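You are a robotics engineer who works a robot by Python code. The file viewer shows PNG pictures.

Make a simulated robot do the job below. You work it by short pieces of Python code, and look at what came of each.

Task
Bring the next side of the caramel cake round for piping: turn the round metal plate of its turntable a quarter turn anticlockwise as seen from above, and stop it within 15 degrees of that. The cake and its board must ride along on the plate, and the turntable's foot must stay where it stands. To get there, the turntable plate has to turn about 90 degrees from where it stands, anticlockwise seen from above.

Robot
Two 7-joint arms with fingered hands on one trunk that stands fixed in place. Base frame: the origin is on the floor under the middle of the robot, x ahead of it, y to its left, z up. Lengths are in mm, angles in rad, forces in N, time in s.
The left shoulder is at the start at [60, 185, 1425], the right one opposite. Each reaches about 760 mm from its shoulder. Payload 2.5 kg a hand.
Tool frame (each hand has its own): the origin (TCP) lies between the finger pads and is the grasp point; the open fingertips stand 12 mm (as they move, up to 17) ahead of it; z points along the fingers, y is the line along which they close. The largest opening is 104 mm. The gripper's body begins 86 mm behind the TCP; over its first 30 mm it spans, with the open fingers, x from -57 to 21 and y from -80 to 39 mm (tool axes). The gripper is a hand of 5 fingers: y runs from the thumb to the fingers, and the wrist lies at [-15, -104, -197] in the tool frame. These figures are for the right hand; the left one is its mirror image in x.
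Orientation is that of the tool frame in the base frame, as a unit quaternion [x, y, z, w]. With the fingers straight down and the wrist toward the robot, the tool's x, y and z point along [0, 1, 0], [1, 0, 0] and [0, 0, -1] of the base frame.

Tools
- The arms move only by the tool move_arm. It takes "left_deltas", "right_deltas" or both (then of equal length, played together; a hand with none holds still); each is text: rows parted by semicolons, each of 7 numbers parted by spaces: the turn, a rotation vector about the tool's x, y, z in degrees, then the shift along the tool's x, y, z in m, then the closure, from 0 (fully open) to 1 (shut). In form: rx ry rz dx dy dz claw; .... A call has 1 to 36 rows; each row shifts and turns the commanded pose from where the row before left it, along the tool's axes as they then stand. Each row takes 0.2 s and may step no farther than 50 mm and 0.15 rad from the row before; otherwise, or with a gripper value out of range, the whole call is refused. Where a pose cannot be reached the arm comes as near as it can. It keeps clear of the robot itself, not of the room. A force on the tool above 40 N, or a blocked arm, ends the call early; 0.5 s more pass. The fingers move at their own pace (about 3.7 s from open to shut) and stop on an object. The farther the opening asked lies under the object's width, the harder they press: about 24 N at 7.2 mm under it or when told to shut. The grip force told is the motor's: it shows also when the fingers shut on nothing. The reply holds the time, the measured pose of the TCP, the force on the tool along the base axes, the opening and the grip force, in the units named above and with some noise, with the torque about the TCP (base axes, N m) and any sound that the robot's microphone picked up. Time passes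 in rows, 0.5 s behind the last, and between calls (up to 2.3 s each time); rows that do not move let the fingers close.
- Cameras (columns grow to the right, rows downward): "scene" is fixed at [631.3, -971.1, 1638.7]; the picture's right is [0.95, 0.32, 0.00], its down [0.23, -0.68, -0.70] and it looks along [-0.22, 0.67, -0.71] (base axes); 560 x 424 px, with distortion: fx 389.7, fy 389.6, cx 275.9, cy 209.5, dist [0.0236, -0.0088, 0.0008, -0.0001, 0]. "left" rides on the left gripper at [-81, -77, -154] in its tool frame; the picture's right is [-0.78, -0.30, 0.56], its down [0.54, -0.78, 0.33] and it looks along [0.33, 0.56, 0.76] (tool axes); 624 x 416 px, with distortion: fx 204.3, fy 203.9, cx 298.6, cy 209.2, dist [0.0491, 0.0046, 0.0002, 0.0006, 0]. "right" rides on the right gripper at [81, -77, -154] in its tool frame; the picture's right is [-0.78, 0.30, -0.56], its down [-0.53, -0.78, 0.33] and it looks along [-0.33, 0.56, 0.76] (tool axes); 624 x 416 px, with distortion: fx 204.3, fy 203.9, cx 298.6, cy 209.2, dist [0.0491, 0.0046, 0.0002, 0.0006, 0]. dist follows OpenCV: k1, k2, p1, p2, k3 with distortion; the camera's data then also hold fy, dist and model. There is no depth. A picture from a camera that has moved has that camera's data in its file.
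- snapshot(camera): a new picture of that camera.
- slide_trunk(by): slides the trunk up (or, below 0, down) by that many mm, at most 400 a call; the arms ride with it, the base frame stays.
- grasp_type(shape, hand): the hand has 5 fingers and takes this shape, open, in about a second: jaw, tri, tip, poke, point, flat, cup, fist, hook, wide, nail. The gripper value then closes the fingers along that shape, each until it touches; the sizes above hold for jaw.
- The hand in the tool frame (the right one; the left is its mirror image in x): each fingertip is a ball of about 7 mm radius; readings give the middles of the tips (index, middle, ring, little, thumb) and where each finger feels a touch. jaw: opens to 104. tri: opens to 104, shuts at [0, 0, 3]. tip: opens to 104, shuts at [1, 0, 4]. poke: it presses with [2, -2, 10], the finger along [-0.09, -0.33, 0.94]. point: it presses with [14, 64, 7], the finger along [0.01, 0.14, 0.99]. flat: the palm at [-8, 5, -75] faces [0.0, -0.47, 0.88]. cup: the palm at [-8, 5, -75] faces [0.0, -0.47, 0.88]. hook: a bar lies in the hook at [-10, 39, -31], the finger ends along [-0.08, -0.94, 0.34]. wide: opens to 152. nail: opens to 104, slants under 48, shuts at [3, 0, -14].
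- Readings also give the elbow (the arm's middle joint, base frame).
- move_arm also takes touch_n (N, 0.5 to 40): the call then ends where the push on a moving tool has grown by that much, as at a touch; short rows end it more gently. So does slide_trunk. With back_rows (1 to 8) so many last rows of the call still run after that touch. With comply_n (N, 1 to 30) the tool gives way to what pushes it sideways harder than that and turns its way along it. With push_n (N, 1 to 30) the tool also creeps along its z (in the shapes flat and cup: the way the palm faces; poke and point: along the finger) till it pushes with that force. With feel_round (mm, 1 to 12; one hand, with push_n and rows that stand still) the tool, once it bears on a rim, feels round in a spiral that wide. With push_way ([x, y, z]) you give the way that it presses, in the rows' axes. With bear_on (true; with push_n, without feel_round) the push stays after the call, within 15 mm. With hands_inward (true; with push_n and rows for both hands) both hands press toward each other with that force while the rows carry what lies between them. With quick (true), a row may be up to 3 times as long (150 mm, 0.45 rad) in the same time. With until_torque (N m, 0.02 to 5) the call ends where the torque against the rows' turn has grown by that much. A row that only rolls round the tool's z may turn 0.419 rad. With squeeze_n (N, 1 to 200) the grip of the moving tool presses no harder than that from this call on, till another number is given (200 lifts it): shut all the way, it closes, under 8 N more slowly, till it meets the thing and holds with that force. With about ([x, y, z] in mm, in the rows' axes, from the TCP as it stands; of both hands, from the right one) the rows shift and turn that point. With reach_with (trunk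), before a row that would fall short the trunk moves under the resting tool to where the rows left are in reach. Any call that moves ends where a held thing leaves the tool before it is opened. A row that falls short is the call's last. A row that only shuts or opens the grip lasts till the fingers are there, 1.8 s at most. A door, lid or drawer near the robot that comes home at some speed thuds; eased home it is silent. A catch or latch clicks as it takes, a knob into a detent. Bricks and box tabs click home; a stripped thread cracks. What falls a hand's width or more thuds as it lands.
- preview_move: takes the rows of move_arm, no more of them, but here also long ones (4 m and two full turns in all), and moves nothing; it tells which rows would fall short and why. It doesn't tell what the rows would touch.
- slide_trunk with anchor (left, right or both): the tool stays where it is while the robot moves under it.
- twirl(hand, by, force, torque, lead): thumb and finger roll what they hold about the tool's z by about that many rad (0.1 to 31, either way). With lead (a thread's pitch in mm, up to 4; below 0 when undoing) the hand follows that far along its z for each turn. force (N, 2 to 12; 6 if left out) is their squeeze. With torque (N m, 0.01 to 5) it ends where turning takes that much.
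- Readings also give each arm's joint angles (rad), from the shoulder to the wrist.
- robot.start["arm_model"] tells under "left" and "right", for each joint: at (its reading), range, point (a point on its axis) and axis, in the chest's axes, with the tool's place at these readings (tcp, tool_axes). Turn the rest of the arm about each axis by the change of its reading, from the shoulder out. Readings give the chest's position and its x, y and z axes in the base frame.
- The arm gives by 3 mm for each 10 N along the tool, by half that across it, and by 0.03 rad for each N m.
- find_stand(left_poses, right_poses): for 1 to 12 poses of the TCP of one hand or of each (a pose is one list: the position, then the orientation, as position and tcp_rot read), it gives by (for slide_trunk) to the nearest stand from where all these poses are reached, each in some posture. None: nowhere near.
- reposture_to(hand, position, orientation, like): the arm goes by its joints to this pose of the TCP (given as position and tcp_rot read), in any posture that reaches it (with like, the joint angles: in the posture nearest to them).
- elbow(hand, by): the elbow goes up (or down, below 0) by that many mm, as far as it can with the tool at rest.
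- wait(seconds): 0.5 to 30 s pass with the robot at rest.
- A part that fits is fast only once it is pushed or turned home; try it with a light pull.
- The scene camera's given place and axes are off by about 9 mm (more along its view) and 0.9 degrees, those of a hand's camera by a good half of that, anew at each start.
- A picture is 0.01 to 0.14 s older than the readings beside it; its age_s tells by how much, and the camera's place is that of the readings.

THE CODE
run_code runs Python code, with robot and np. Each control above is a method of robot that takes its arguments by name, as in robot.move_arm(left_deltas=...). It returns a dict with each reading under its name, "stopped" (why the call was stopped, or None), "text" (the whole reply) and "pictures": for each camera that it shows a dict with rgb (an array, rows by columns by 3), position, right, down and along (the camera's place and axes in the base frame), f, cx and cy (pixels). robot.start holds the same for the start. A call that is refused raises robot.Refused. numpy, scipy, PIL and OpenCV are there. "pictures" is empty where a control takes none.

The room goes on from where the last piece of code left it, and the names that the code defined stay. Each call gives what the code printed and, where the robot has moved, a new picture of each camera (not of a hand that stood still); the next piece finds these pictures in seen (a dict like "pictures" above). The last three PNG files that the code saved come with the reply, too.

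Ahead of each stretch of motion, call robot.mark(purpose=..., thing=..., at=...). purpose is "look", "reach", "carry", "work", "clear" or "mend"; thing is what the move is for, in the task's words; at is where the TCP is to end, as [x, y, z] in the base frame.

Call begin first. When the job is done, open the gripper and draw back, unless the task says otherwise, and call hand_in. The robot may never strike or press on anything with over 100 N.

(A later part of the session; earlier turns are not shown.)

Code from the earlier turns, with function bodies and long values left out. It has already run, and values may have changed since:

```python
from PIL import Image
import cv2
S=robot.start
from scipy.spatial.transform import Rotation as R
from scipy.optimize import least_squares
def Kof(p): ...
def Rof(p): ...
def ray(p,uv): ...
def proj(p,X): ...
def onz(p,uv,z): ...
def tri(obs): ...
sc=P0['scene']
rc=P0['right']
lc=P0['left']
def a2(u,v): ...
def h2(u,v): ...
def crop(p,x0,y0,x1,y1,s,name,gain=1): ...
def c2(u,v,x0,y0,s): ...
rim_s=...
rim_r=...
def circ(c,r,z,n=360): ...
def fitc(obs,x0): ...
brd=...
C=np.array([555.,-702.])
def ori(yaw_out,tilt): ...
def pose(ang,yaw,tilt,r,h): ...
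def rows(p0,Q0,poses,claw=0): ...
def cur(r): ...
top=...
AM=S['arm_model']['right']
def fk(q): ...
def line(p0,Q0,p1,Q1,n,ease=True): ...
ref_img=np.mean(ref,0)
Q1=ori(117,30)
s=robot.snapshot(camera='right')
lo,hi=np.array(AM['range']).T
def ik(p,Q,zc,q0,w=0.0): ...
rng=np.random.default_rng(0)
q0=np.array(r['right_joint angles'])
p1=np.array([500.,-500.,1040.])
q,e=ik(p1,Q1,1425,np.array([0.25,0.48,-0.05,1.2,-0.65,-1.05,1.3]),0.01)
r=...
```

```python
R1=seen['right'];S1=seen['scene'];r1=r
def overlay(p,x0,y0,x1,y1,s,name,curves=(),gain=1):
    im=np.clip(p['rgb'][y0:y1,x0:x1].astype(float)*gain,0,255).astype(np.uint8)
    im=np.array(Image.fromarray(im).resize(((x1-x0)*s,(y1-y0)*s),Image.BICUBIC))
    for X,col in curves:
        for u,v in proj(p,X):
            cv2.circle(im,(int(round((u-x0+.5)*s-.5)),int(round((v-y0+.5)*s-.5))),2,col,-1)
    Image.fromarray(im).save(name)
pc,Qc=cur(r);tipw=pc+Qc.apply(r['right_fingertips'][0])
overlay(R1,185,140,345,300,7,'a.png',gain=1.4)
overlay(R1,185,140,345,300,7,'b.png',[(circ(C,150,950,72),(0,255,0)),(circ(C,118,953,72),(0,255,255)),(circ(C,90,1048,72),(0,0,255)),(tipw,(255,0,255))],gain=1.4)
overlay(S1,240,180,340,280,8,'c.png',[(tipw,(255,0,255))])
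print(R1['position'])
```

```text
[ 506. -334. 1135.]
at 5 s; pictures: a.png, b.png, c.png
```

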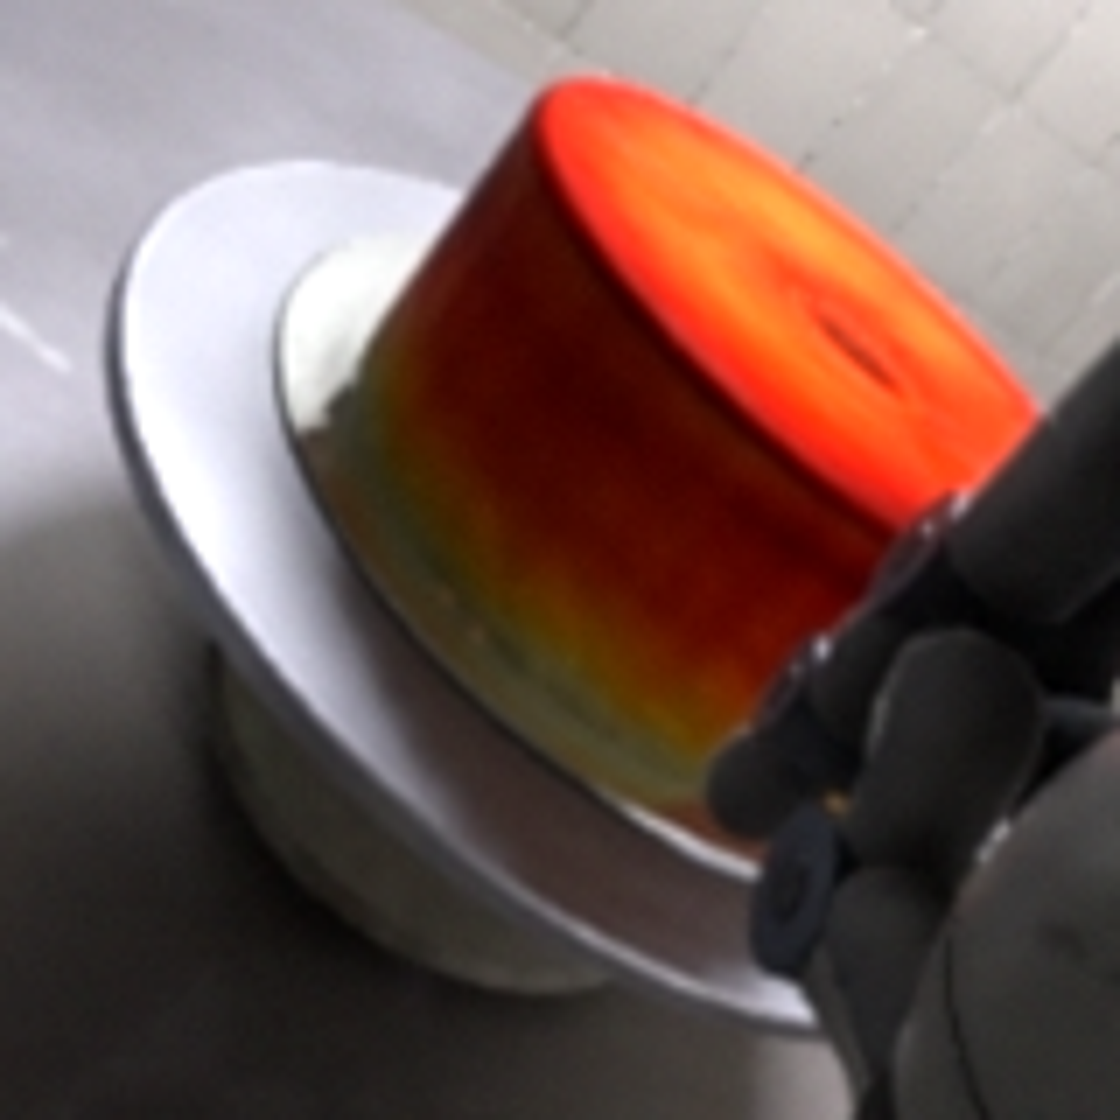

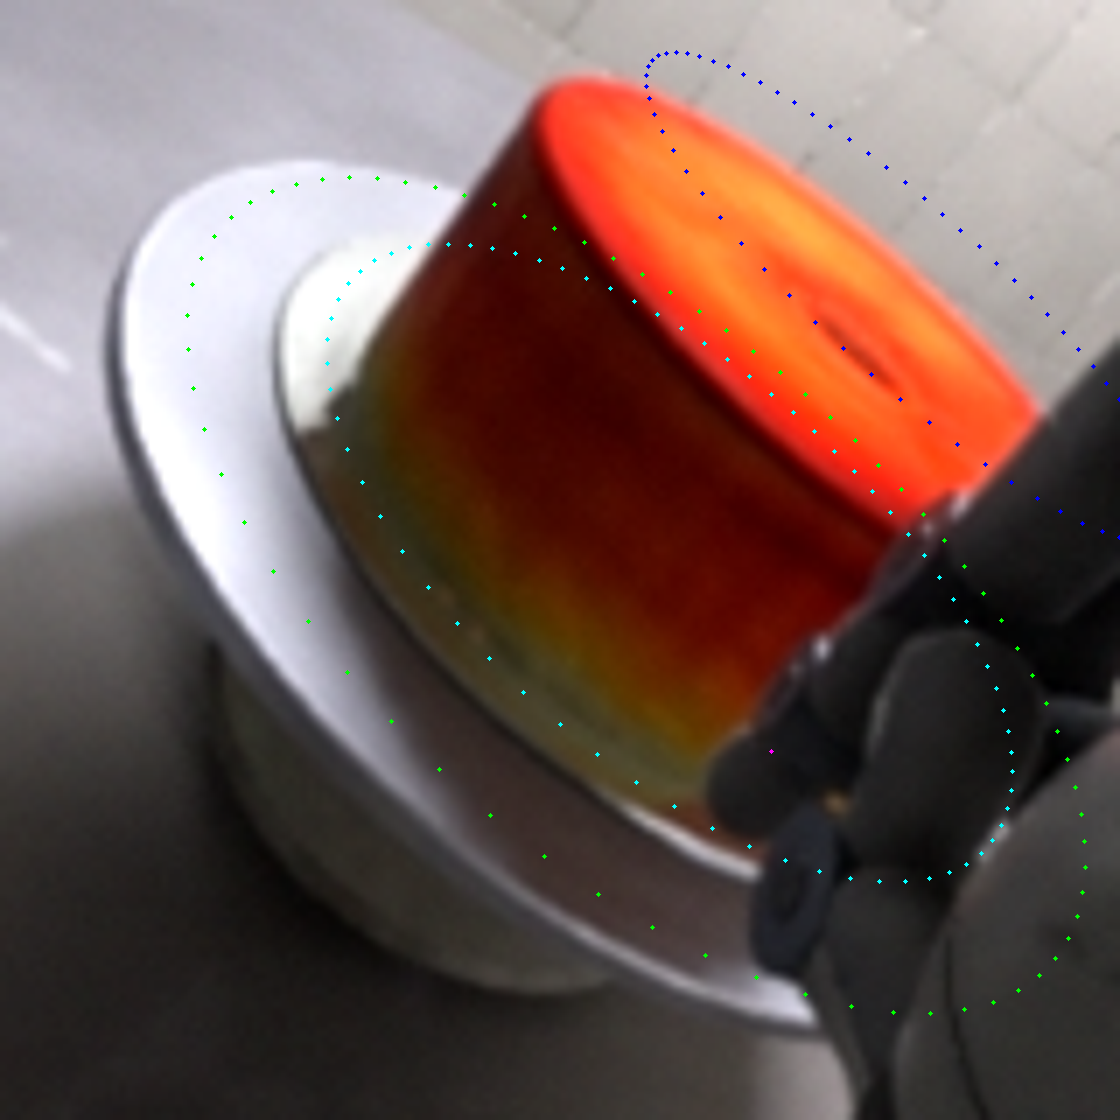

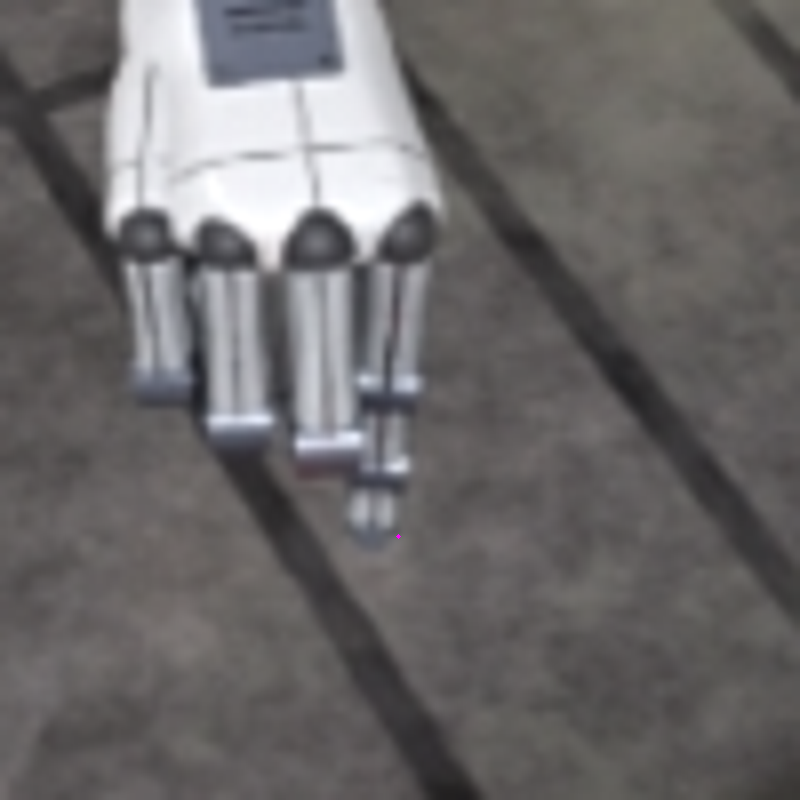

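```python
def tipsw(r,side='right'):
    return np.array(r[side+'_position'])+R.from_quat(r[side+'_tcp_rot']).apply(r[side+'_fingertips'])
overlay(sc,195,20,405,170,6,'a.png',[(tipsw(S),(255,0,255)),(tipsw(S,'left'),(255,0,255))])
overlay(R1,0,120,220,300,6,'b.png')
overlay(rc,245,170,365,360,6,'c.png',[(tipsw(S),(255,0,255))],gain=2)
```

```text
at 5 s; pictures: a.png, b.png, c.png
```

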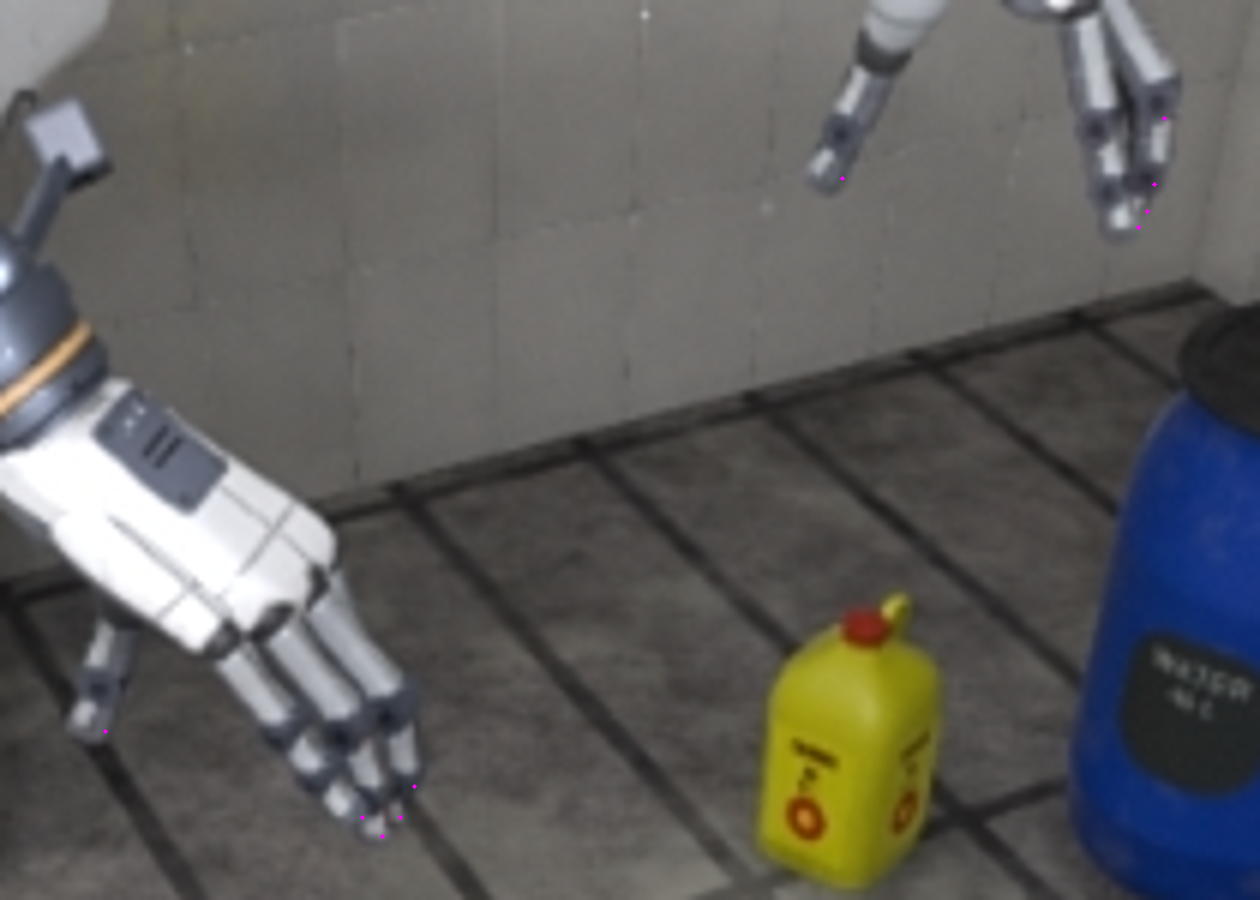

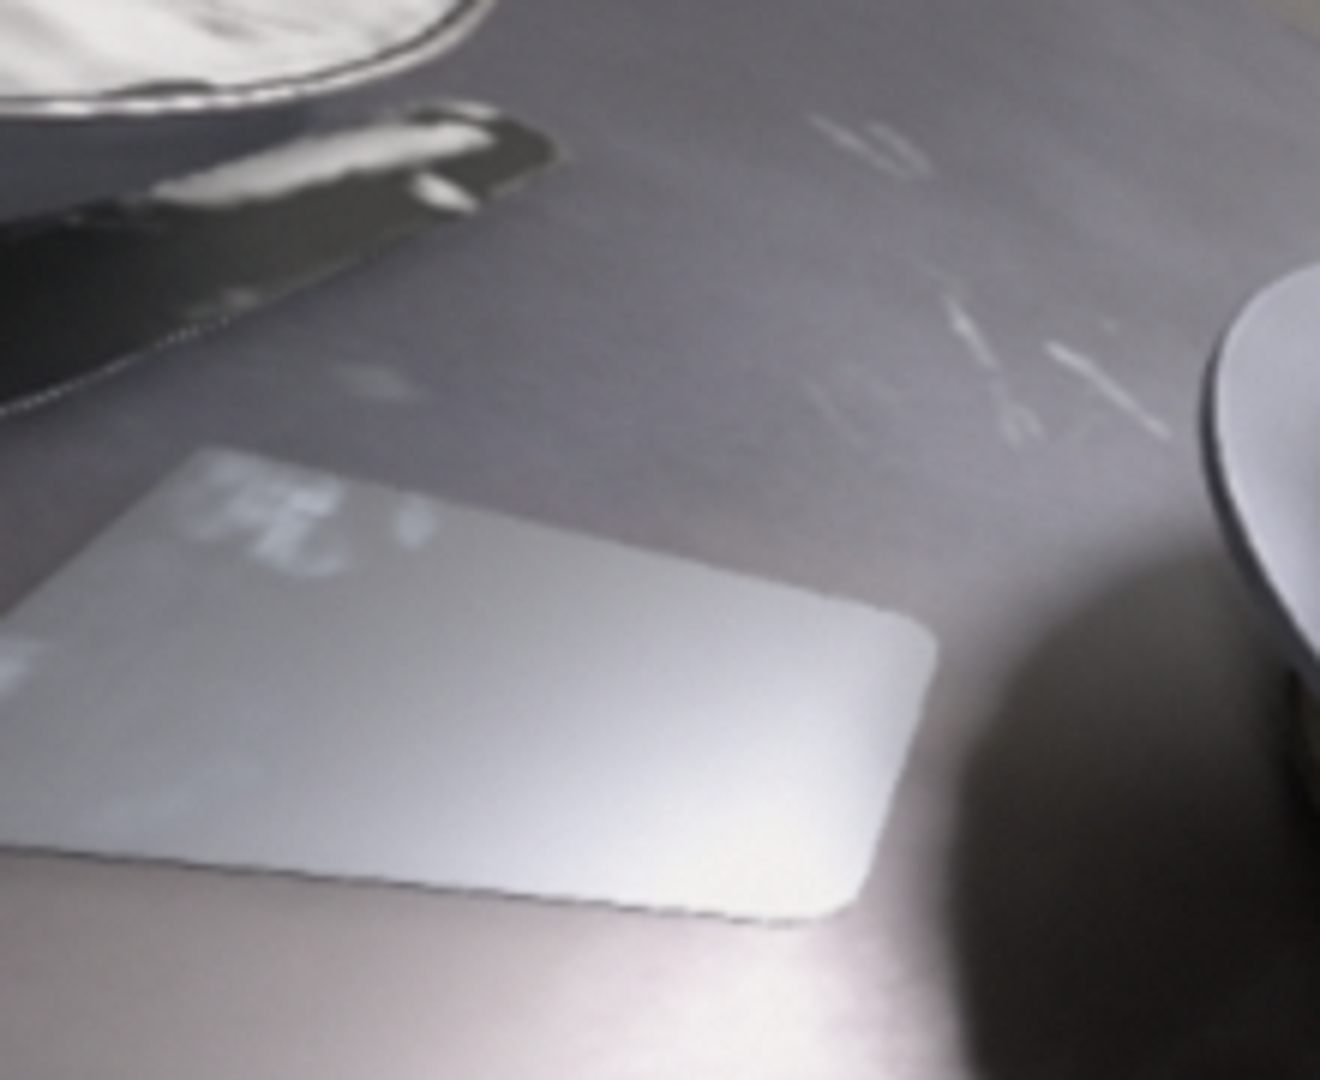

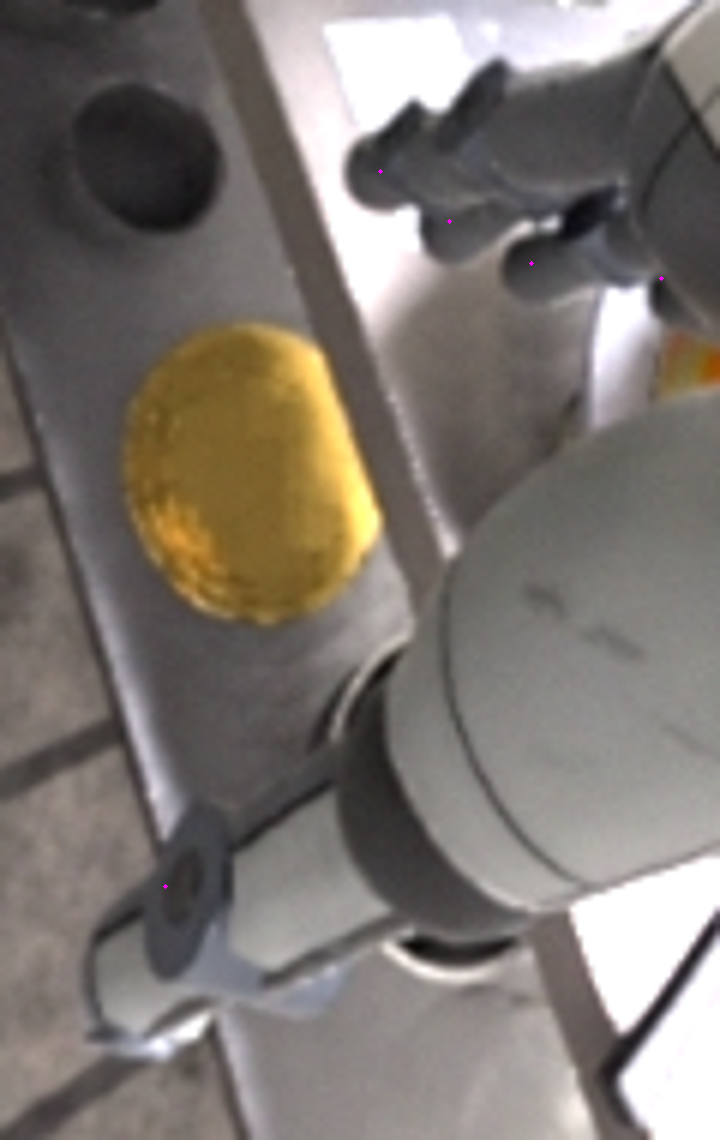

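```python
def corr(p,x):
    q=dict(p);M=Rof(p);M2=R.from_rotvec(x[3:6]).as_matrix().T@M
    q['position']=p['position']+x[:3]@M;q['right'],q['down'],q['along']=M2;return q
A_=lambda *q:c2(*q,195,20,6);B_=lambda *q:c2(*q,0,120,6);C_=lambda *q:c2(*q,245,170,6);D_=lambda *q:c2(*q,185,140,7)
cams={'s':(sc,0),'r0':(rc,1),'r1':(R1,1),'l':(lc,2)}
known=[('s',tipsw(S)[4],A_(88,722),1),('s',tipsw(S,'left')[4],A_(826,174),1),('s',tipsw(S,'left')[0],A_(1120,222),1),('s',tipw,c2(372,522,240,180,8),1),
 ('r0',tipsw(S)[0],C_(380,178),1.5),('r0',tipsw(S)[1],C_(450,232),1.5),('r0',tipsw(S)[2],C_(531,270),1.5),('r1',tipw,D_(757,785),3)]
pts=[[('s',a2(119,457)),('r0',c2(238,692,330,280,10))],[('s',a2(183,581)),('r0',c2(376,485,330,280,10))],
 [('s',a2(941,180)),('r0',C_(325,20)),('l',h2(1050,247))],
 [('s',a2(1041,309)),('r1',B_(205,446)),('l',h2(1067,171))],
 [('s',a2(1185,468)),('r1',B_(443,192))],[('s',a2(1066,364)),('r1',B_(378,381))],[('s',a2(1033,683)),('r1',B_(1050,348))],[('s',a2(930,675)),('r1',B_(1165,434))],
 [('s',a2(575,355)),('r1',D_(858,352))]]
rim_1=np.array([D_(*q) for q in [(440,185),(370,166),(300,160),(230,172),(170,205),(135,260),(122,340),(132,420),(165,505),(215,590),(290,685),(380,778),(470,852),(560,912),(650,962),(730,998),(800,1020)]])
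brd_1=np.array([D_(*q) for q in [(400,231),(345,243),(300,280),(281,340),(288,410),(315,480),(370,575),(450,668),(540,750),(630,815),(700,858),(750,877)]])
top_1=np.array([D_(*q) for q in [(590,76),(545,100),(548,160),(590,235),(660,325),(750,415),(830,480),(890,522),(680,102),(780,160),(880,245),(970,332),(1030,402)]])
circles=[[('s',rim_s),('r0',rim_r),('r1',rim_1)],[('s',brd),('r1',brd_1)],[('s',top),('r1',top_1)]]
def cdist(p,c,uv):
    P=proj(p,circ(c[:2],c[3],c[2],360));i=np.argmin(((uv[:,None]-P[None])**2).sum(2),1)
    t=P[(i+1)%360]-P[i-1];t/=np.linalg.norm(t,axis=1)[:,None];d=uv-P[i];return d[:,0]*t[:,1]-d[:,1]*t[:,0]
def BA(zknown=None):
    X0=np.concatenate([tri([(cams[k][0],uv) for k,uv in o])[0] for o in pts])
    x0=np.r_[np.zeros(18),[555,-695,935,150,555,-695,938,118,555,-695,1025,92],X0]
    def f(x):
        cc={k:corr(p,x[6*i:6*i+6]) for k,(p,i) in cams.items()};res=[]
        for i,(a,b) in enumerate([(6,.009),(3,.005),(3,.005)]): res+=[x[6*i:6*i+3]/a,x[6*i+3:6*i+6]/b]
        for k,X,uv,sg in known: res.append((proj(cc[k],X)[0]-uv)/sg)
        for j,o in enumerate(circles):
            for k,uv in o: res.append(cdist(cc[k],x[18+4*j:22+4*j],uv)/(0.6 if j<2 else 2))
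        for j,o in enumerate(pts):
            for k,uv in o: res.append((proj(cc[k],x[30+3*j:33+3*j])[0]-uv)/0.8)
        zs=x[30:].reshape(-1,3)[[2,3,5,6,7],2];res.append((zs-zs.mean())/1.5)
        if zknown: res.append([(x[20]-zknown)/0.7])
        return np.concatenate(res)
    s=least_squares(f,x0,x_scale=np.r_[np.tile([1,1,1,.002,.002,.002],3),np.ones(len(x0)-18)])
    sd=np.sqrt(np.diag(np.linalg.inv(s.jac.T@s.jac)))
    print('rms',np.sqrt(np.mean(s.fun**2)));print(s.x[:18].reshape(3,6).round(4));print(s.x[18:30].reshape(3,4).round(1));print(sd[18:30].reshape(3,4).round(1));print(s.x[30:].reshape(-1,3).round(1));print(s.fun.round(1))
    return s.x
xb=BA()
```

```text
rms 0.5812829510569077
[[ 2.6026 -4.4335 -7.1148 -0.0087  0.0048 -0.0025]
 [ 1.6111 -1.0702 12.109   0.0036 -0.0012 -0.0049]
 [-0.5059  2.4333  1.773  -0.0037 -0.0027  0.0038]]
[[ 563.3 -703.2  946.5  151.4]
 [ 562.3 -705.8  948.1  119.2]
 [ 561.6 -695.7 1029.2   94.3]]
[[1.1 1.6 1.4 0.8]
 [1.1 1.7 1.5 0.7]
 [1.6 1.9 1.4 0.9]]
[[ 330.1 -728.5  859.2]
 [ 388.7 -771.3  858. ]
 [ 703.8 -424.   843.1]
 [ 769.  -486.9  842. ]
 [ 846.  -555.5  845.3]
 [ 783.9 -516.4  842.3]
 [ 783.8 -680.6  841.5]
 [ 737.5 -692.7  841.6]
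 [ 554.8 -683.5 1029.2]]
[ 0.4 -0.7 -1.2 -1.   0.5 -0.3  0.5 -0.4  4.   0.7 -0.2 -1.  -0.2  0.8  0.6 -0.7 -0.5  0.8  0.4  0.4 -0.1 -0.1 -0.3  0.4 -0.1  0.2 -0.5  0.  -0.2
 -0.1  0.4  0.6 -0.  -0.1  0.1  0.7  0.6  0.1 -0.2 -1.8 -0.8  0.4  0.9 -0.2  0.7  0.5 -0.  -0.   0.1 -0.   0.1 -0.1  0.1  0.4  0.5  0.1 -0.6 -0.5
 -0.2  0.1 -0.3 -0.3  0.2  0.1  0.4 -0.  -1.  -1.1 -0.8 -0.2 -0.   0.4  0.9  0.9  0.3 -0.2 -1.1 -0.4  0.7  0.8  1.2 -0.8 -0.1  0.2  0.2  0.9 -1.1
 -0.7 -0.1  0.4  0.4  0.7  0.2  0.5  0.3 -0.2 -1.5 -1.3  0.1  0.1 -0.2 -0.2  0.  -0.3  0.1  0.   0.1 -0.2 -0.2  0.1  0.  -0.2  0.1  0.2 -0.1 -0.
 -0.   0.1  0.3  0.4 -0.  -0.1  0.3  0.4  0.5 -0.4 -0.1 -0.1 -0.3 -0.2 -0.  -0.  -0.2  0.2  0.2 -0.2  1.6 -0.6 -0.   0.6 -0.1 -0.  -0.1  0.5  0.5
 -0.2  0.1 -0.1 -0.1 -0.1  0.2 -0.1  0.   0.1 -0.2  0.3 -0.3  0.1 -0.2  0.3 -0.2 -0.2 -0.  -0.1 -0.1  0.7 -0.1  0.2 -0.4 -0.4]
at 5 s; pictures: none, as the robot has not moved
```

```python
robot.mark(purpose='reach',thing='turntable plate',at=list(map(float,p1)))
r=robot.slide_trunk(by=-290,anchor='right');print(r['text'])
C=np.array([563.3,-703.2]);ZP=946.5
p0,Q0=cur(r)
ph,Qh=pose(86,117,30,136,25)
path=line(p0,Q0,ph,Qh,6)+[pose(86,117,30,136,0)]+[pose(86+90*s,117+30*s,30,136,0) for s in np.linspace(0,1,19)[1:]]+[pose(176,147,30,136,25)]
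print(robot.preview_move(right_deltas=rows(p0,Q0,path))['text'])
```

```text
time: 10.3
left_position: [529.6, -40.6, 952.5]
left_tcp_rot: [0.707, 0.708, 0.001, -0.001]
left_force: [-0.3, 0.6, 0.6]
left_ft_torque: [0.03, -0.03, 0.01]
left_grip_width: 103.5
left_grasp_force: 0.0
left_shape: jaw
left_fingertips: [[-5.8, 58.1, 3.3], [10.8, 59.5, 4.0], [27.6, 59.6, 0.4], [42.8, 57.5, -19.3], [0.1, -59.8, 2.2]]
left_joint angles: [1.403, 0.164, -1.297, 1.459, 0.766, -1.564, 1.185]
left_elbow: [324.9, 210.3, 1094.4]
right_position: [500.4, -501.3, 1039.8]
right_tcp_rot: [0.939, 0.225, 0.061, 0.252]
right_force: [-0.1, -0.7, 0.1]
right_ft_torque: [0.01, 0.02, 0.02]
right_grip_width: 0.0
right_grasp_force: 0.0
right_shape: poke
right_fingertips: [[2.0, -1.8, 2.8], [-9.3, -4.1, -47.0], [-25.0, -8.2, -55.0], [-36.5, -9.6, -61.8], [6.0, -2.5, -40.5]]
right_joint angles: [0.681, 0.616, 0.042, 1.73, -0.344, -1.627, 0.675]
right_elbow: [212.2, -338.8, 977.4]
trunk travel left (down, up): [-530.0, 410.0]
chest position: [0.4, 0.4, 1136.0]
chest axes: [[1.0, 0.0, 0.0], [0.0, 1.0, 0.0], [0.0, 0.0, 1.0]]
every row is in reach
right fingertips at the last pose, as now bent (base frame): [[428.0, -693.0, 979.0], [399.0, -687.0, 1021.0], [384.0, -696.0, 1026.0], [374.0, -704.0, 1032.0], [410.0, -676.0, 1017.0]]
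at 10 s; pictures: scene, left
```

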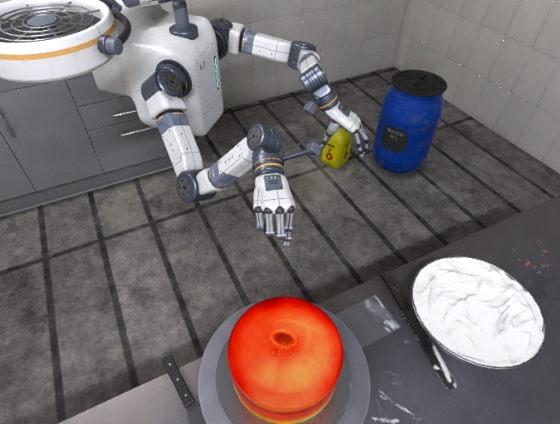

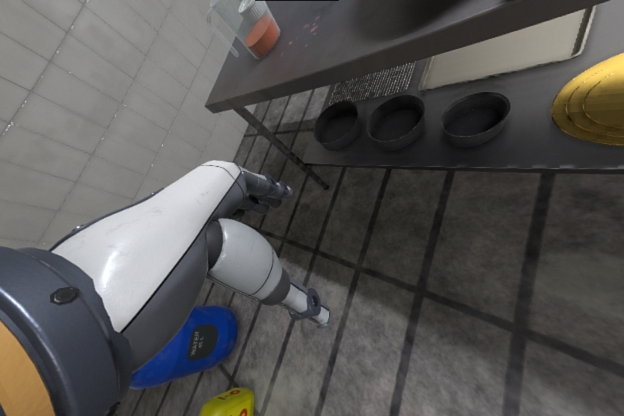

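```python
s1=corr(S1,xb[:6])
for nm,uv in [('mid PIP',(330,455)),('ring PIP',(238,432)),('little PIP',(163,385)),('idx PIP',(390,393)),('idx DIP',(380,475)),('tip',(372,522)),('mid MCP',(320,240)),('lit MCP',(148,235))]:
    d=Qc.inv().apply(ray(s1,c2(*uv,240,180,8))[0]);o=Qc.inv().apply(s1['position']-pc)
    print(nm,[(o+d*(y-o[1])/d[1]).round() for y in (0,15,33)])
```

```text
mid PIP [array([ -7.,   0., -17.]), array([ -9.,  15., -23.]), array([-11.,  33., -29.])]
ring PIP [array([-30.,   0., -26.]), array([-31.,  15., -31.]), array([-33.,  33., -38.])]
little PIP [array([-47.,   0., -40.]), array([-48.,  15., -45.]), array([-49.,  33., -51.])]
idx PIP [array([  9.,   0., -32.]), array([  7.,  15., -37.]), array([  4.,  33., -43.])]
idx DIP [array([  5.,   0., -10.]), array([  3.,  15., -16.]), array([  0.,  33., -23.])]
tip [array([2., 0., 2.]), array([-0., 15., -4.]), array([ -2.,  33., -11.])]
mid MCP [array([ -6.,   0., -73.]), array([ -8.,  15., -77.]), array([-10.,  33., -82.])]
lit MCP [array([-47.,   0., -78.]), array([-48.,  15., -83.]), array([-50.,  33., -88.])]
at 10 s; pictures: none, as the robot has not moved
```

```python
KN=np.array([[-11,31,-28],[-33,31,-37],[-49,28,-49],[4,31,-43],[-10,31,-82],[-50,28,-87],[12,31,-85],[14,-10,-30],[-9,12,-21],[-31,12,-30]])
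def clear(p,Q,ang,a0):
    W=p+Q.apply(KN);off=R.from_rotvec([0,0,np.radians(ang-a0)]).apply([-1,5,0])[:2]
    dr=np.linalg.norm(W[:,:2]-C-off,axis=1)-95;dz=np.maximum(W[:,2]-1032,0)
    return (np.hypot(np.maximum(dr,0),dz)-10).min(),(W[:,2]-10-ZP).min()
for a0,y0,y1,tilt in [(86,117,147,30),(92,106,144,35),(92,104,144,38),(94,108,144,35)]:
    ss=np.linspace(0,1,7);ps=[pose(a0+90*s,y0+(y1-y0)*s,tilt,138,0) for s in ss]
    W=np.array([p+Q.apply([-15,-104,-197]) for p,Q in ps])
    print(a0,y0,y1,tilt,np.linalg.norm(W-[60,-185,1136],axis=1).round(),np.array([clear(p,Q,a0+90*s,a0) for (p,Q),s in zip(ps,ss)]).T.round())
    ph,Qh=pose(a0,y0,tilt,138,20)
    path=line(p0,Q0,ph,Qh,6)+[pose(a0+90*s,y0+(y1-y0)*s,tilt,138,0) for s in np.linspace(0,1,19)]+[pose(a0+90,y1,tilt,138,25)]
    print(robot.preview_move(right_deltas=rows(p0,Q0,path))['text'].split('\n')[0])
```

```text
86 117 147 30 [471. 435. 410. 400. 408. 432. 469.] [[ 5. 11. 13. 15. 18. 21. 22.]
 [22. 22. 22. 22. 22. 22. 22.]]
every row is in reach
92 106 144 35 [476. 434. 405. 394. 403. 430. 470.] [[16. 18. 20. 22. 25. 26. 26.]
 [19. 19. 19. 19. 19. 19. 19.]]
every row is in reach
92 104 144 38 [479. 435. 404. 391. 399. 426. 467.] [[19. 21. 23. 25. 27. 29. 29.]
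 [18. 18. 18. 18. 18. 18. 18.]]
every row is in reach
94 108 144 35 [467. 427. 402. 394. 405. 434. 474.] [[16. 18. 20. 23. 25. 26. 26.]
 [19. 19. 19. 19. 19. 19. 19.]]
every row is in reach
at 10 s; pictures: scene
```

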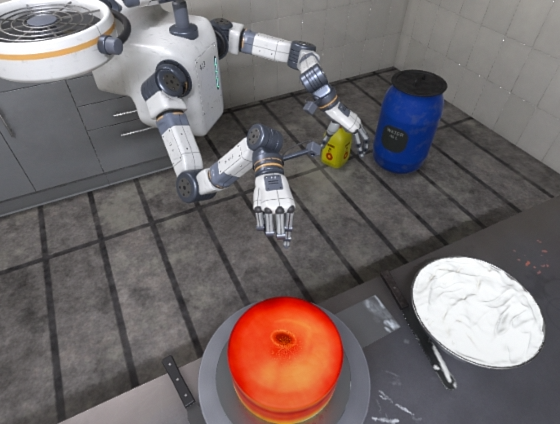

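```python
A0,Y0,Y1,TL=92,104,144,38
ph,Qh=pose(A0,Y0,TL,138,18)
robot.mark(purpose='reach',thing='turntable plate',at=list(map(float,ph)))
r=robot.move_arm(right_deltas=rows(p0,Q0,line(p0,Q0,ph,Qh,8)))
def show(r): print('\n'.join(l for l in r['text'].split('\n') if not l.startswith('left') and not l.startswith('chest ax')),'\nstopped',r['stopped'])
show(r);print(ph,Qh.as_quat())
r2=r;R2=robot.snapshot(camera='right')['pictures']['right']
overlay(R2,170,100,390,340,5,'a.png',gain=1.4)
overlay(corr(R2,xb[6:12]),170,100,390,340,5,'b.png',[(circ(C,151.4,ZP,72),(0,255,0)),(circ(xb[22:24],xb[25],xb[24],72),(0,255,255)),(tipsw(r)[0],(255,0,255)),(np.r_[tipsw(r)[0][:2],ZP],(255,255,0))],gain=1.4)
```

```text
time: 12.4
right_position: [555.7, -564.8, 974.4]
right_tcp_rot: [0.939, 0.114, 0.038, 0.322]
right_force: [0.1, 0.0, 1.3]
right_ft_torque: [-0.03, 0.02, 0.01]
right_grip_width: 0.0
right_grasp_force: 0.2
right_shape: poke
right_fingertips: [[2.0, -1.8, 2.8], [-9.3, -4.1, -47.0], [-25.0, -8.2, -55.0], [-36.5, -9.6, -61.8], [6.0, -2.5, -40.5]]
right_joint angles: [0.84, 0.532, -0.115, 1.075, -0.703, -1.299, 1.108]
right_elbow: [246.1, -319.0, 993.2]
right joints allow a turn about the tool's z of: [0.524, -2.094]
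trunk travel left (down, up): [-530.0, 410.0]
chest position: [0.4, 0.5, 1136.1] 
stopped None
[ 556.47772614 -565.5049955   975.09535521] [0.93847082 0.11522973 0.03967678 0.32314142]
at 12 s; pictures: scene, right, a.png, b.png
```

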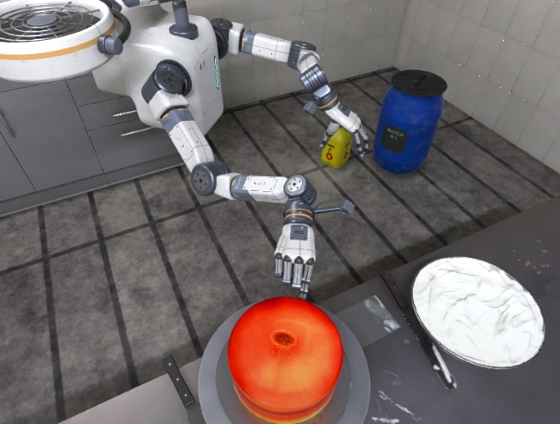

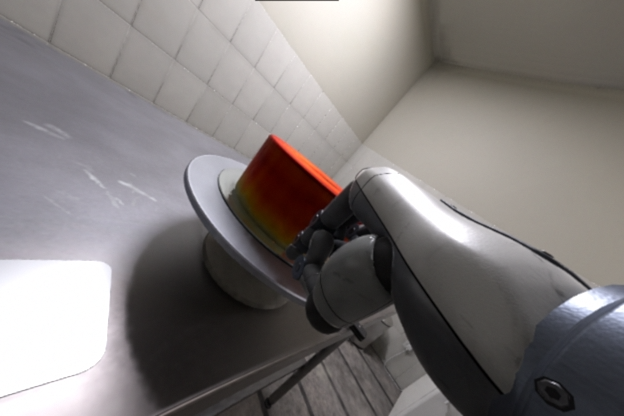

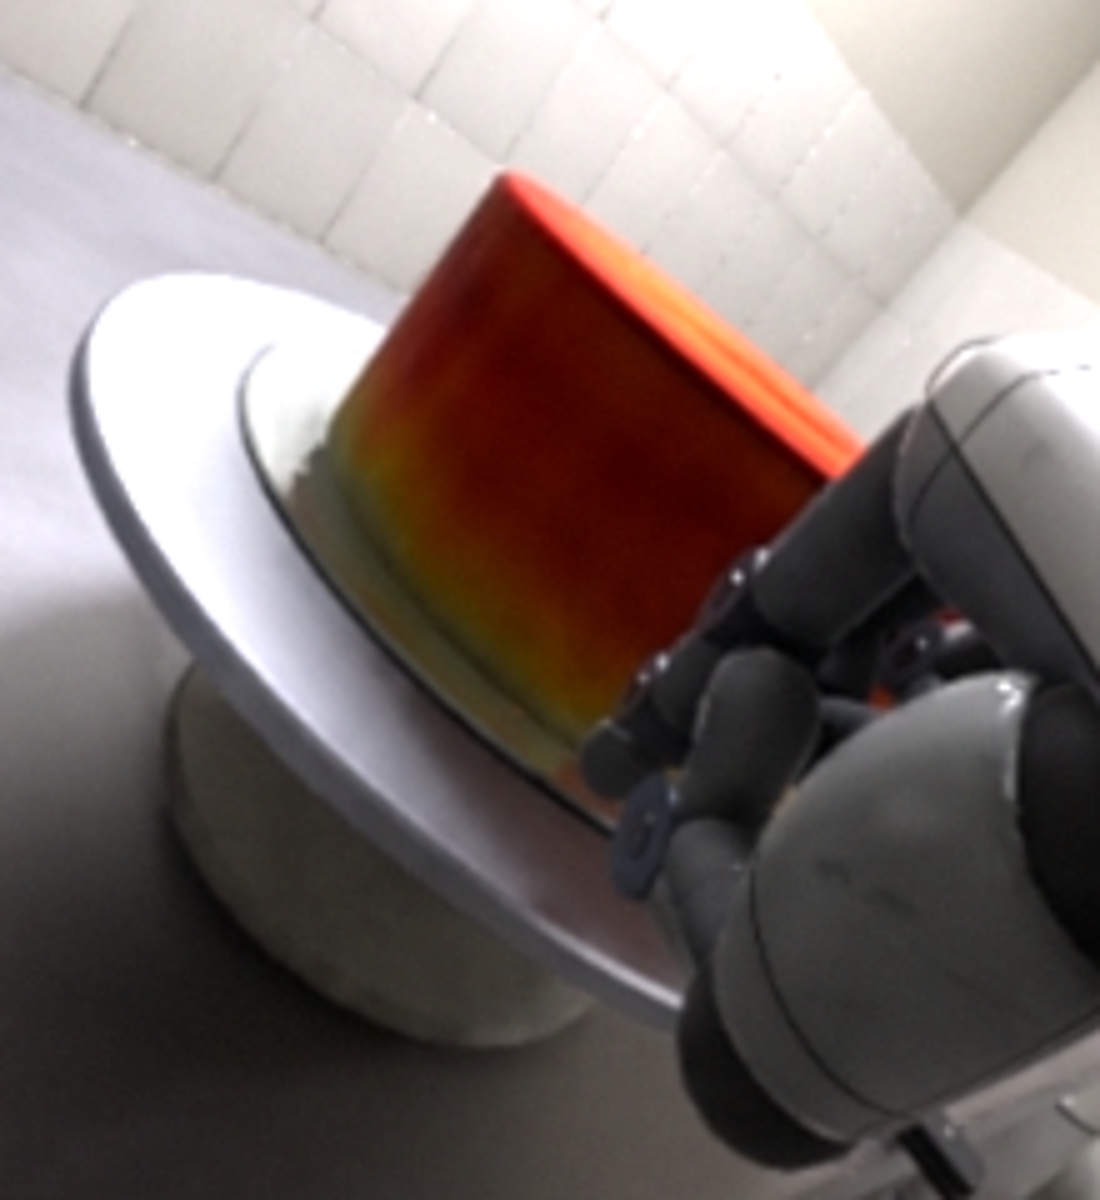

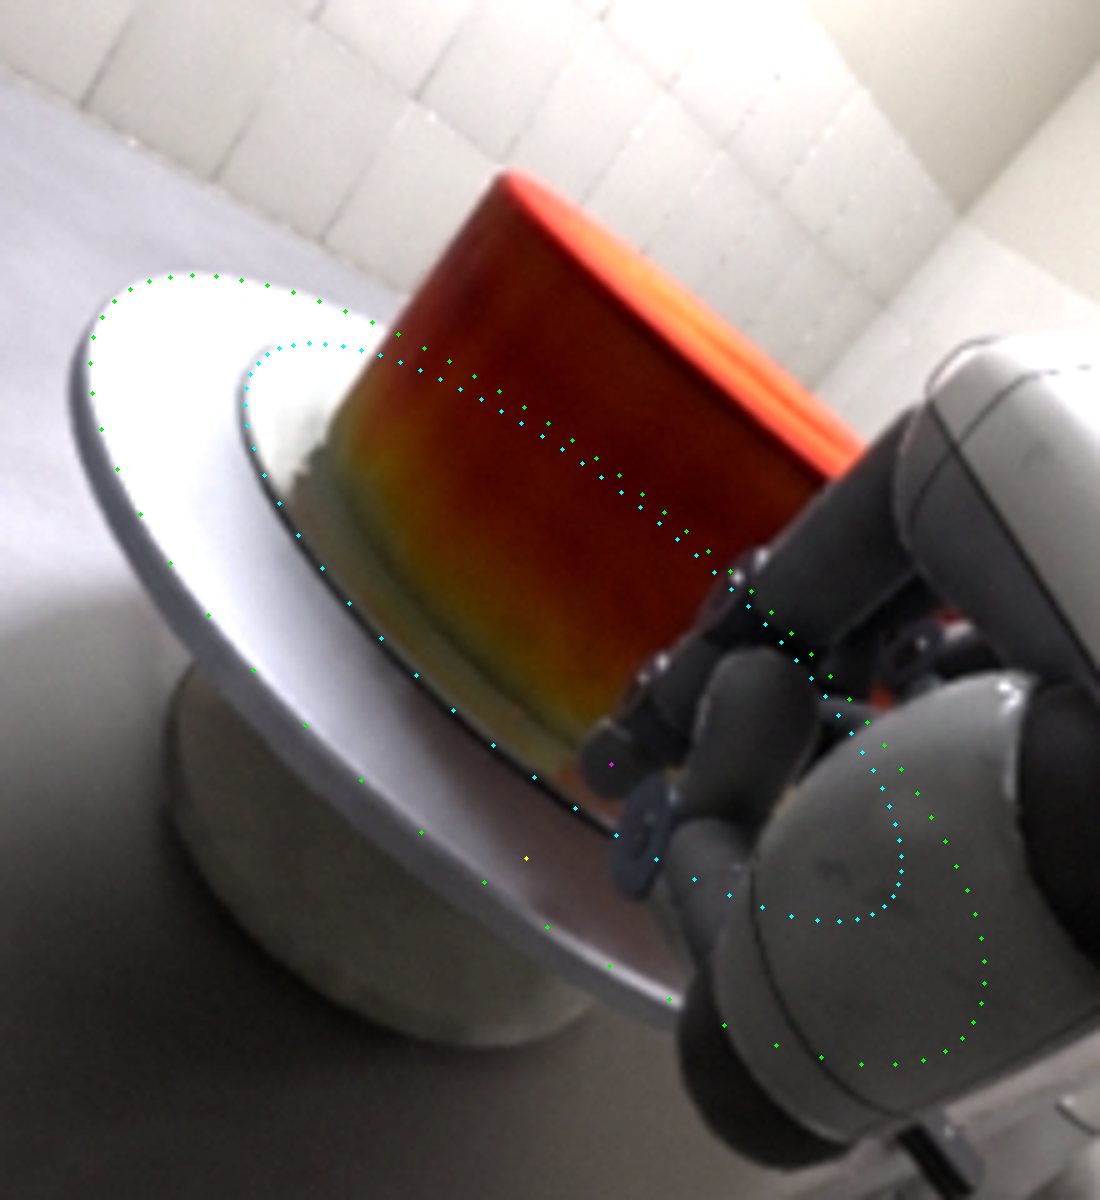

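```python
RR=137
pt,Qt=pose(A0,Y0,TL,RR,-6)
robot.mark(purpose='reach',thing='turntable plate',at=list(map(float,pose(A0,Y0,TL,RR,0)[0])))
path=[pose(A0,Y0,TL,RR,h) for h in (14,10,7,5,3.5,2,0.5,-1,-2.5,-4,-5.5,-7)]
r=robot.move_arm(right_deltas=rows(ph,Qh,path),touch_n=2.5)
show(r);t=tipsw(r)[0];print(t,np.linalg.norm(t[:2]-C));r3=r
R3=robot.snapshot(camera='right')['pictures']['right']
overlay(corr(R3,xb[6:12]),170,100,390,340,5,'b.png',[(circ(C,151.4,ZP,72),(0,255,0)),(circ(xb[22:24],xb[25],xb[24],72),(0,255,255))],gain=1.6)
```

```text
time: 15.5
right_position: [555.8, -565.0, 952.9]
right_tcp_rot: [0.939, 0.116, 0.039, 0.322]
right_force: [-1.5, 1.7, 2.4]
right_ft_torque: [0.0, -0.02, 0.01]
right_grip_width: 0.0
right_grasp_force: 0.0
right_shape: poke
right_fingertips: [[2.3, 1.0, 3.2], [-9.3, -4.1, -47.0], [-25.0, -8.2, -55.0], [-36.5, -9.6, -61.8], [6.0, -2.5, -40.5]]
right_touch: [[1.6, -1.2, 7.4], -, -, -, -]
right_joint angles: [0.81, 0.524, -0.117, 1.038, -0.721, -1.262, 1.166]
right_elbow: [242.9, -318.9, 987.6]
right joints allow a turn about the tool's z of: [0.524, -2.094]
trunk travel left (down, up): [-531.0, 409.0]
chest position: [0.3, 0.6, 1136.0]
stopped in row 12 (right hand): the force on the tool changed by as much as was asked; the commanded pose now lies on the row's line, as far along as the tool got 
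stopped stopped in row 12 (right hand): the force on the tool changed by as much as was asked; the commanded pose now lies on the row's line, as far along as the tool got
[ 558.69703693 -567.11261538  950.98322321] 136.16520672134484
at 15 s; pictures: scene, right, b.png
```

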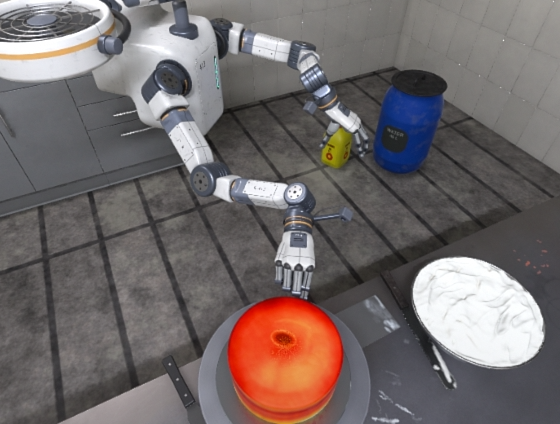

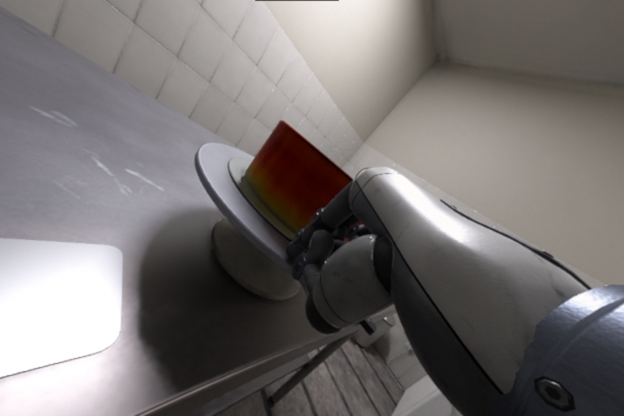

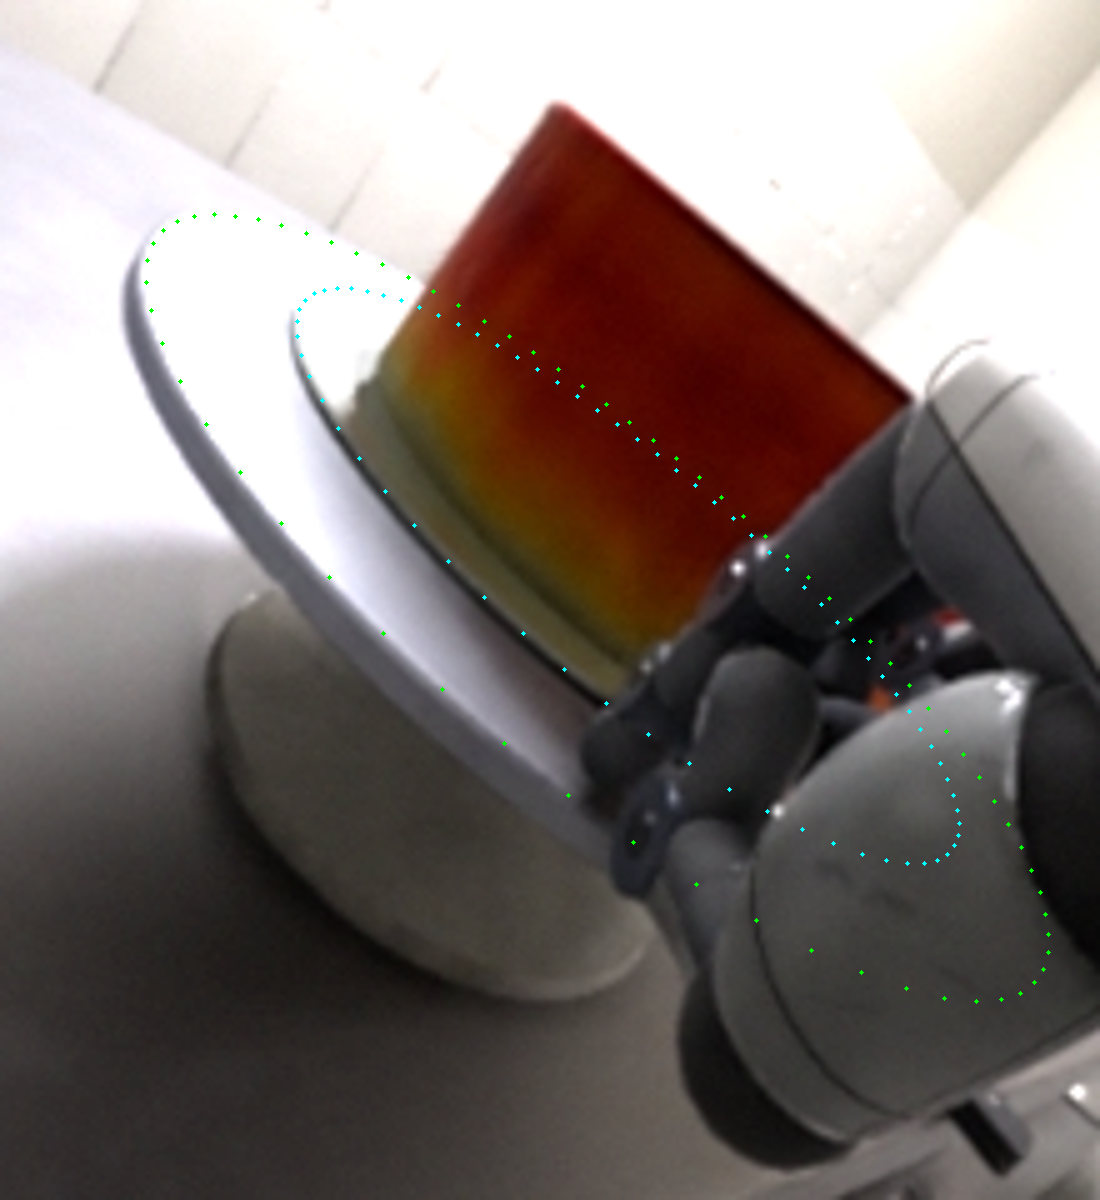

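```python
scc=corr(sc,xb[:6])
def topview(img,ang=0,z=1029.5,half=85,c=None):
    c=C if c is None else c
    g=np.arange(-half,half+1.);X,Y=np.meshgrid(g,-g);a=np.radians(ang)
    W=np.c_[c[0]+X.ravel()*np.cos(a)-Y.ravel()*np.sin(a),c[1]+X.ravel()*np.sin(a)+Y.ravel()*np.cos(a),np.full(X.size,z)]
    uv=proj(scc,W).astype(np.float32).reshape(*X.shape,2)
    return cv2.remap(img.astype(np.float32),uv[...,0],uv[...,1],cv2.INTER_LINEAR)
def turned(img):
    a=topview(ref_img)[...,1];a=a-cv2.GaussianBlur(a,(0,0),15);t=a[30:-30,30:-30];best=[]
    for ang in np.arange(-20,140,1.):
        b=topview(img,ang)[...,1];b=b-cv2.GaussianBlur(b,(0,0),15)
        m=cv2.matchTemplate(b[22:-22,22:-22],t,cv2.TM_CCOEFF_NORMED);_,v,_,l=cv2.minMaxLoc(m);best.append((round(v,3),ang,l[0]-8,l[1]-8))
    return max(best)
H=-4.0
def arc(d0,d1,n):
    s=np.arange(0,n+1)/n;s=0.5*s+0.5*(1-np.cos(np.pi*s))/2
    ps=[pose(A0+d,Y0+(Y1-Y0)*d/90,TL,RR,H) for d in d0+(d1-d0)*s]
    return rows(*ps[0],ps[1:]),ps[-1][0]
down=list(map(float,Qh.inv().apply([0,0,-1.]).round(4)))
print('before',turned(seen['scene']['rgb']))
rw,pe=arc(0,30,10)
robot.mark(purpose='work',thing='turntable plate',at=list(map(float,pe)))
r=robot.move_arm(right_deltas=rw,push_n=3.5,push_way=down)
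show(r);t=tipsw(r)[0];print(t,np.linalg.norm(t[:2]-C),np.degrees(np.arctan2(*(t[:2]-C)[::-1])),pe)
im=robot.snapshot(camera='scene')['pictures']['scene']['rgb'];print('turned',turned(im))
Image.fromarray(np.hstack([topview(ref_img,half=110),topview(im,half=110)]).astype(np.uint8)).resize((1326,663),Image.BICUBIC).save('a.png')
```

```text
before (0.999, np.float64(0.0), 0, 0)
time: 18.0
right_position: [488.1, -587.0, 952.8]
right_tcp_rot: [0.919, 0.225, 0.079, 0.314]
right_force: [0.5, -1.0, 3.3]
right_ft_torque: [-0.01, -0.03, -0.02]
right_grip_width: 0.0
right_grasp_force: 0.1
right_shape: poke
right_fingertips: [[2.3, 1.0, 3.2], [-9.3, -4.1, -47.0], [-25.0, -8.2, -55.0], [-36.5, -9.6, -61.8], [6.0, -2.5, -40.5]]
right_touch: [[2.4, -1.8, 6.7], -, -, -, -]
right_joint angles: [0.319, 0.733, 0.157, 1.56, -0.358, -1.152, 0.958]
right_elbow: [140.5, -367.0, 953.8]
right joints allow a turn about the tool's z of: [1.745, -1.222]
trunk travel left (down, up): [-531.0, 409.0]
chest position: [0.3, 0.6, 1136.1] 
stopped None
[ 491.41913736 -588.36933931  950.89258367] 135.47301963674775 122.04544375462015 [ 488.79994322 -587.69503376  953.09535521]
turned (0.984, np.float64(29.0), 0, 0)
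at 18 s; pictures: scene, right, a.png
```

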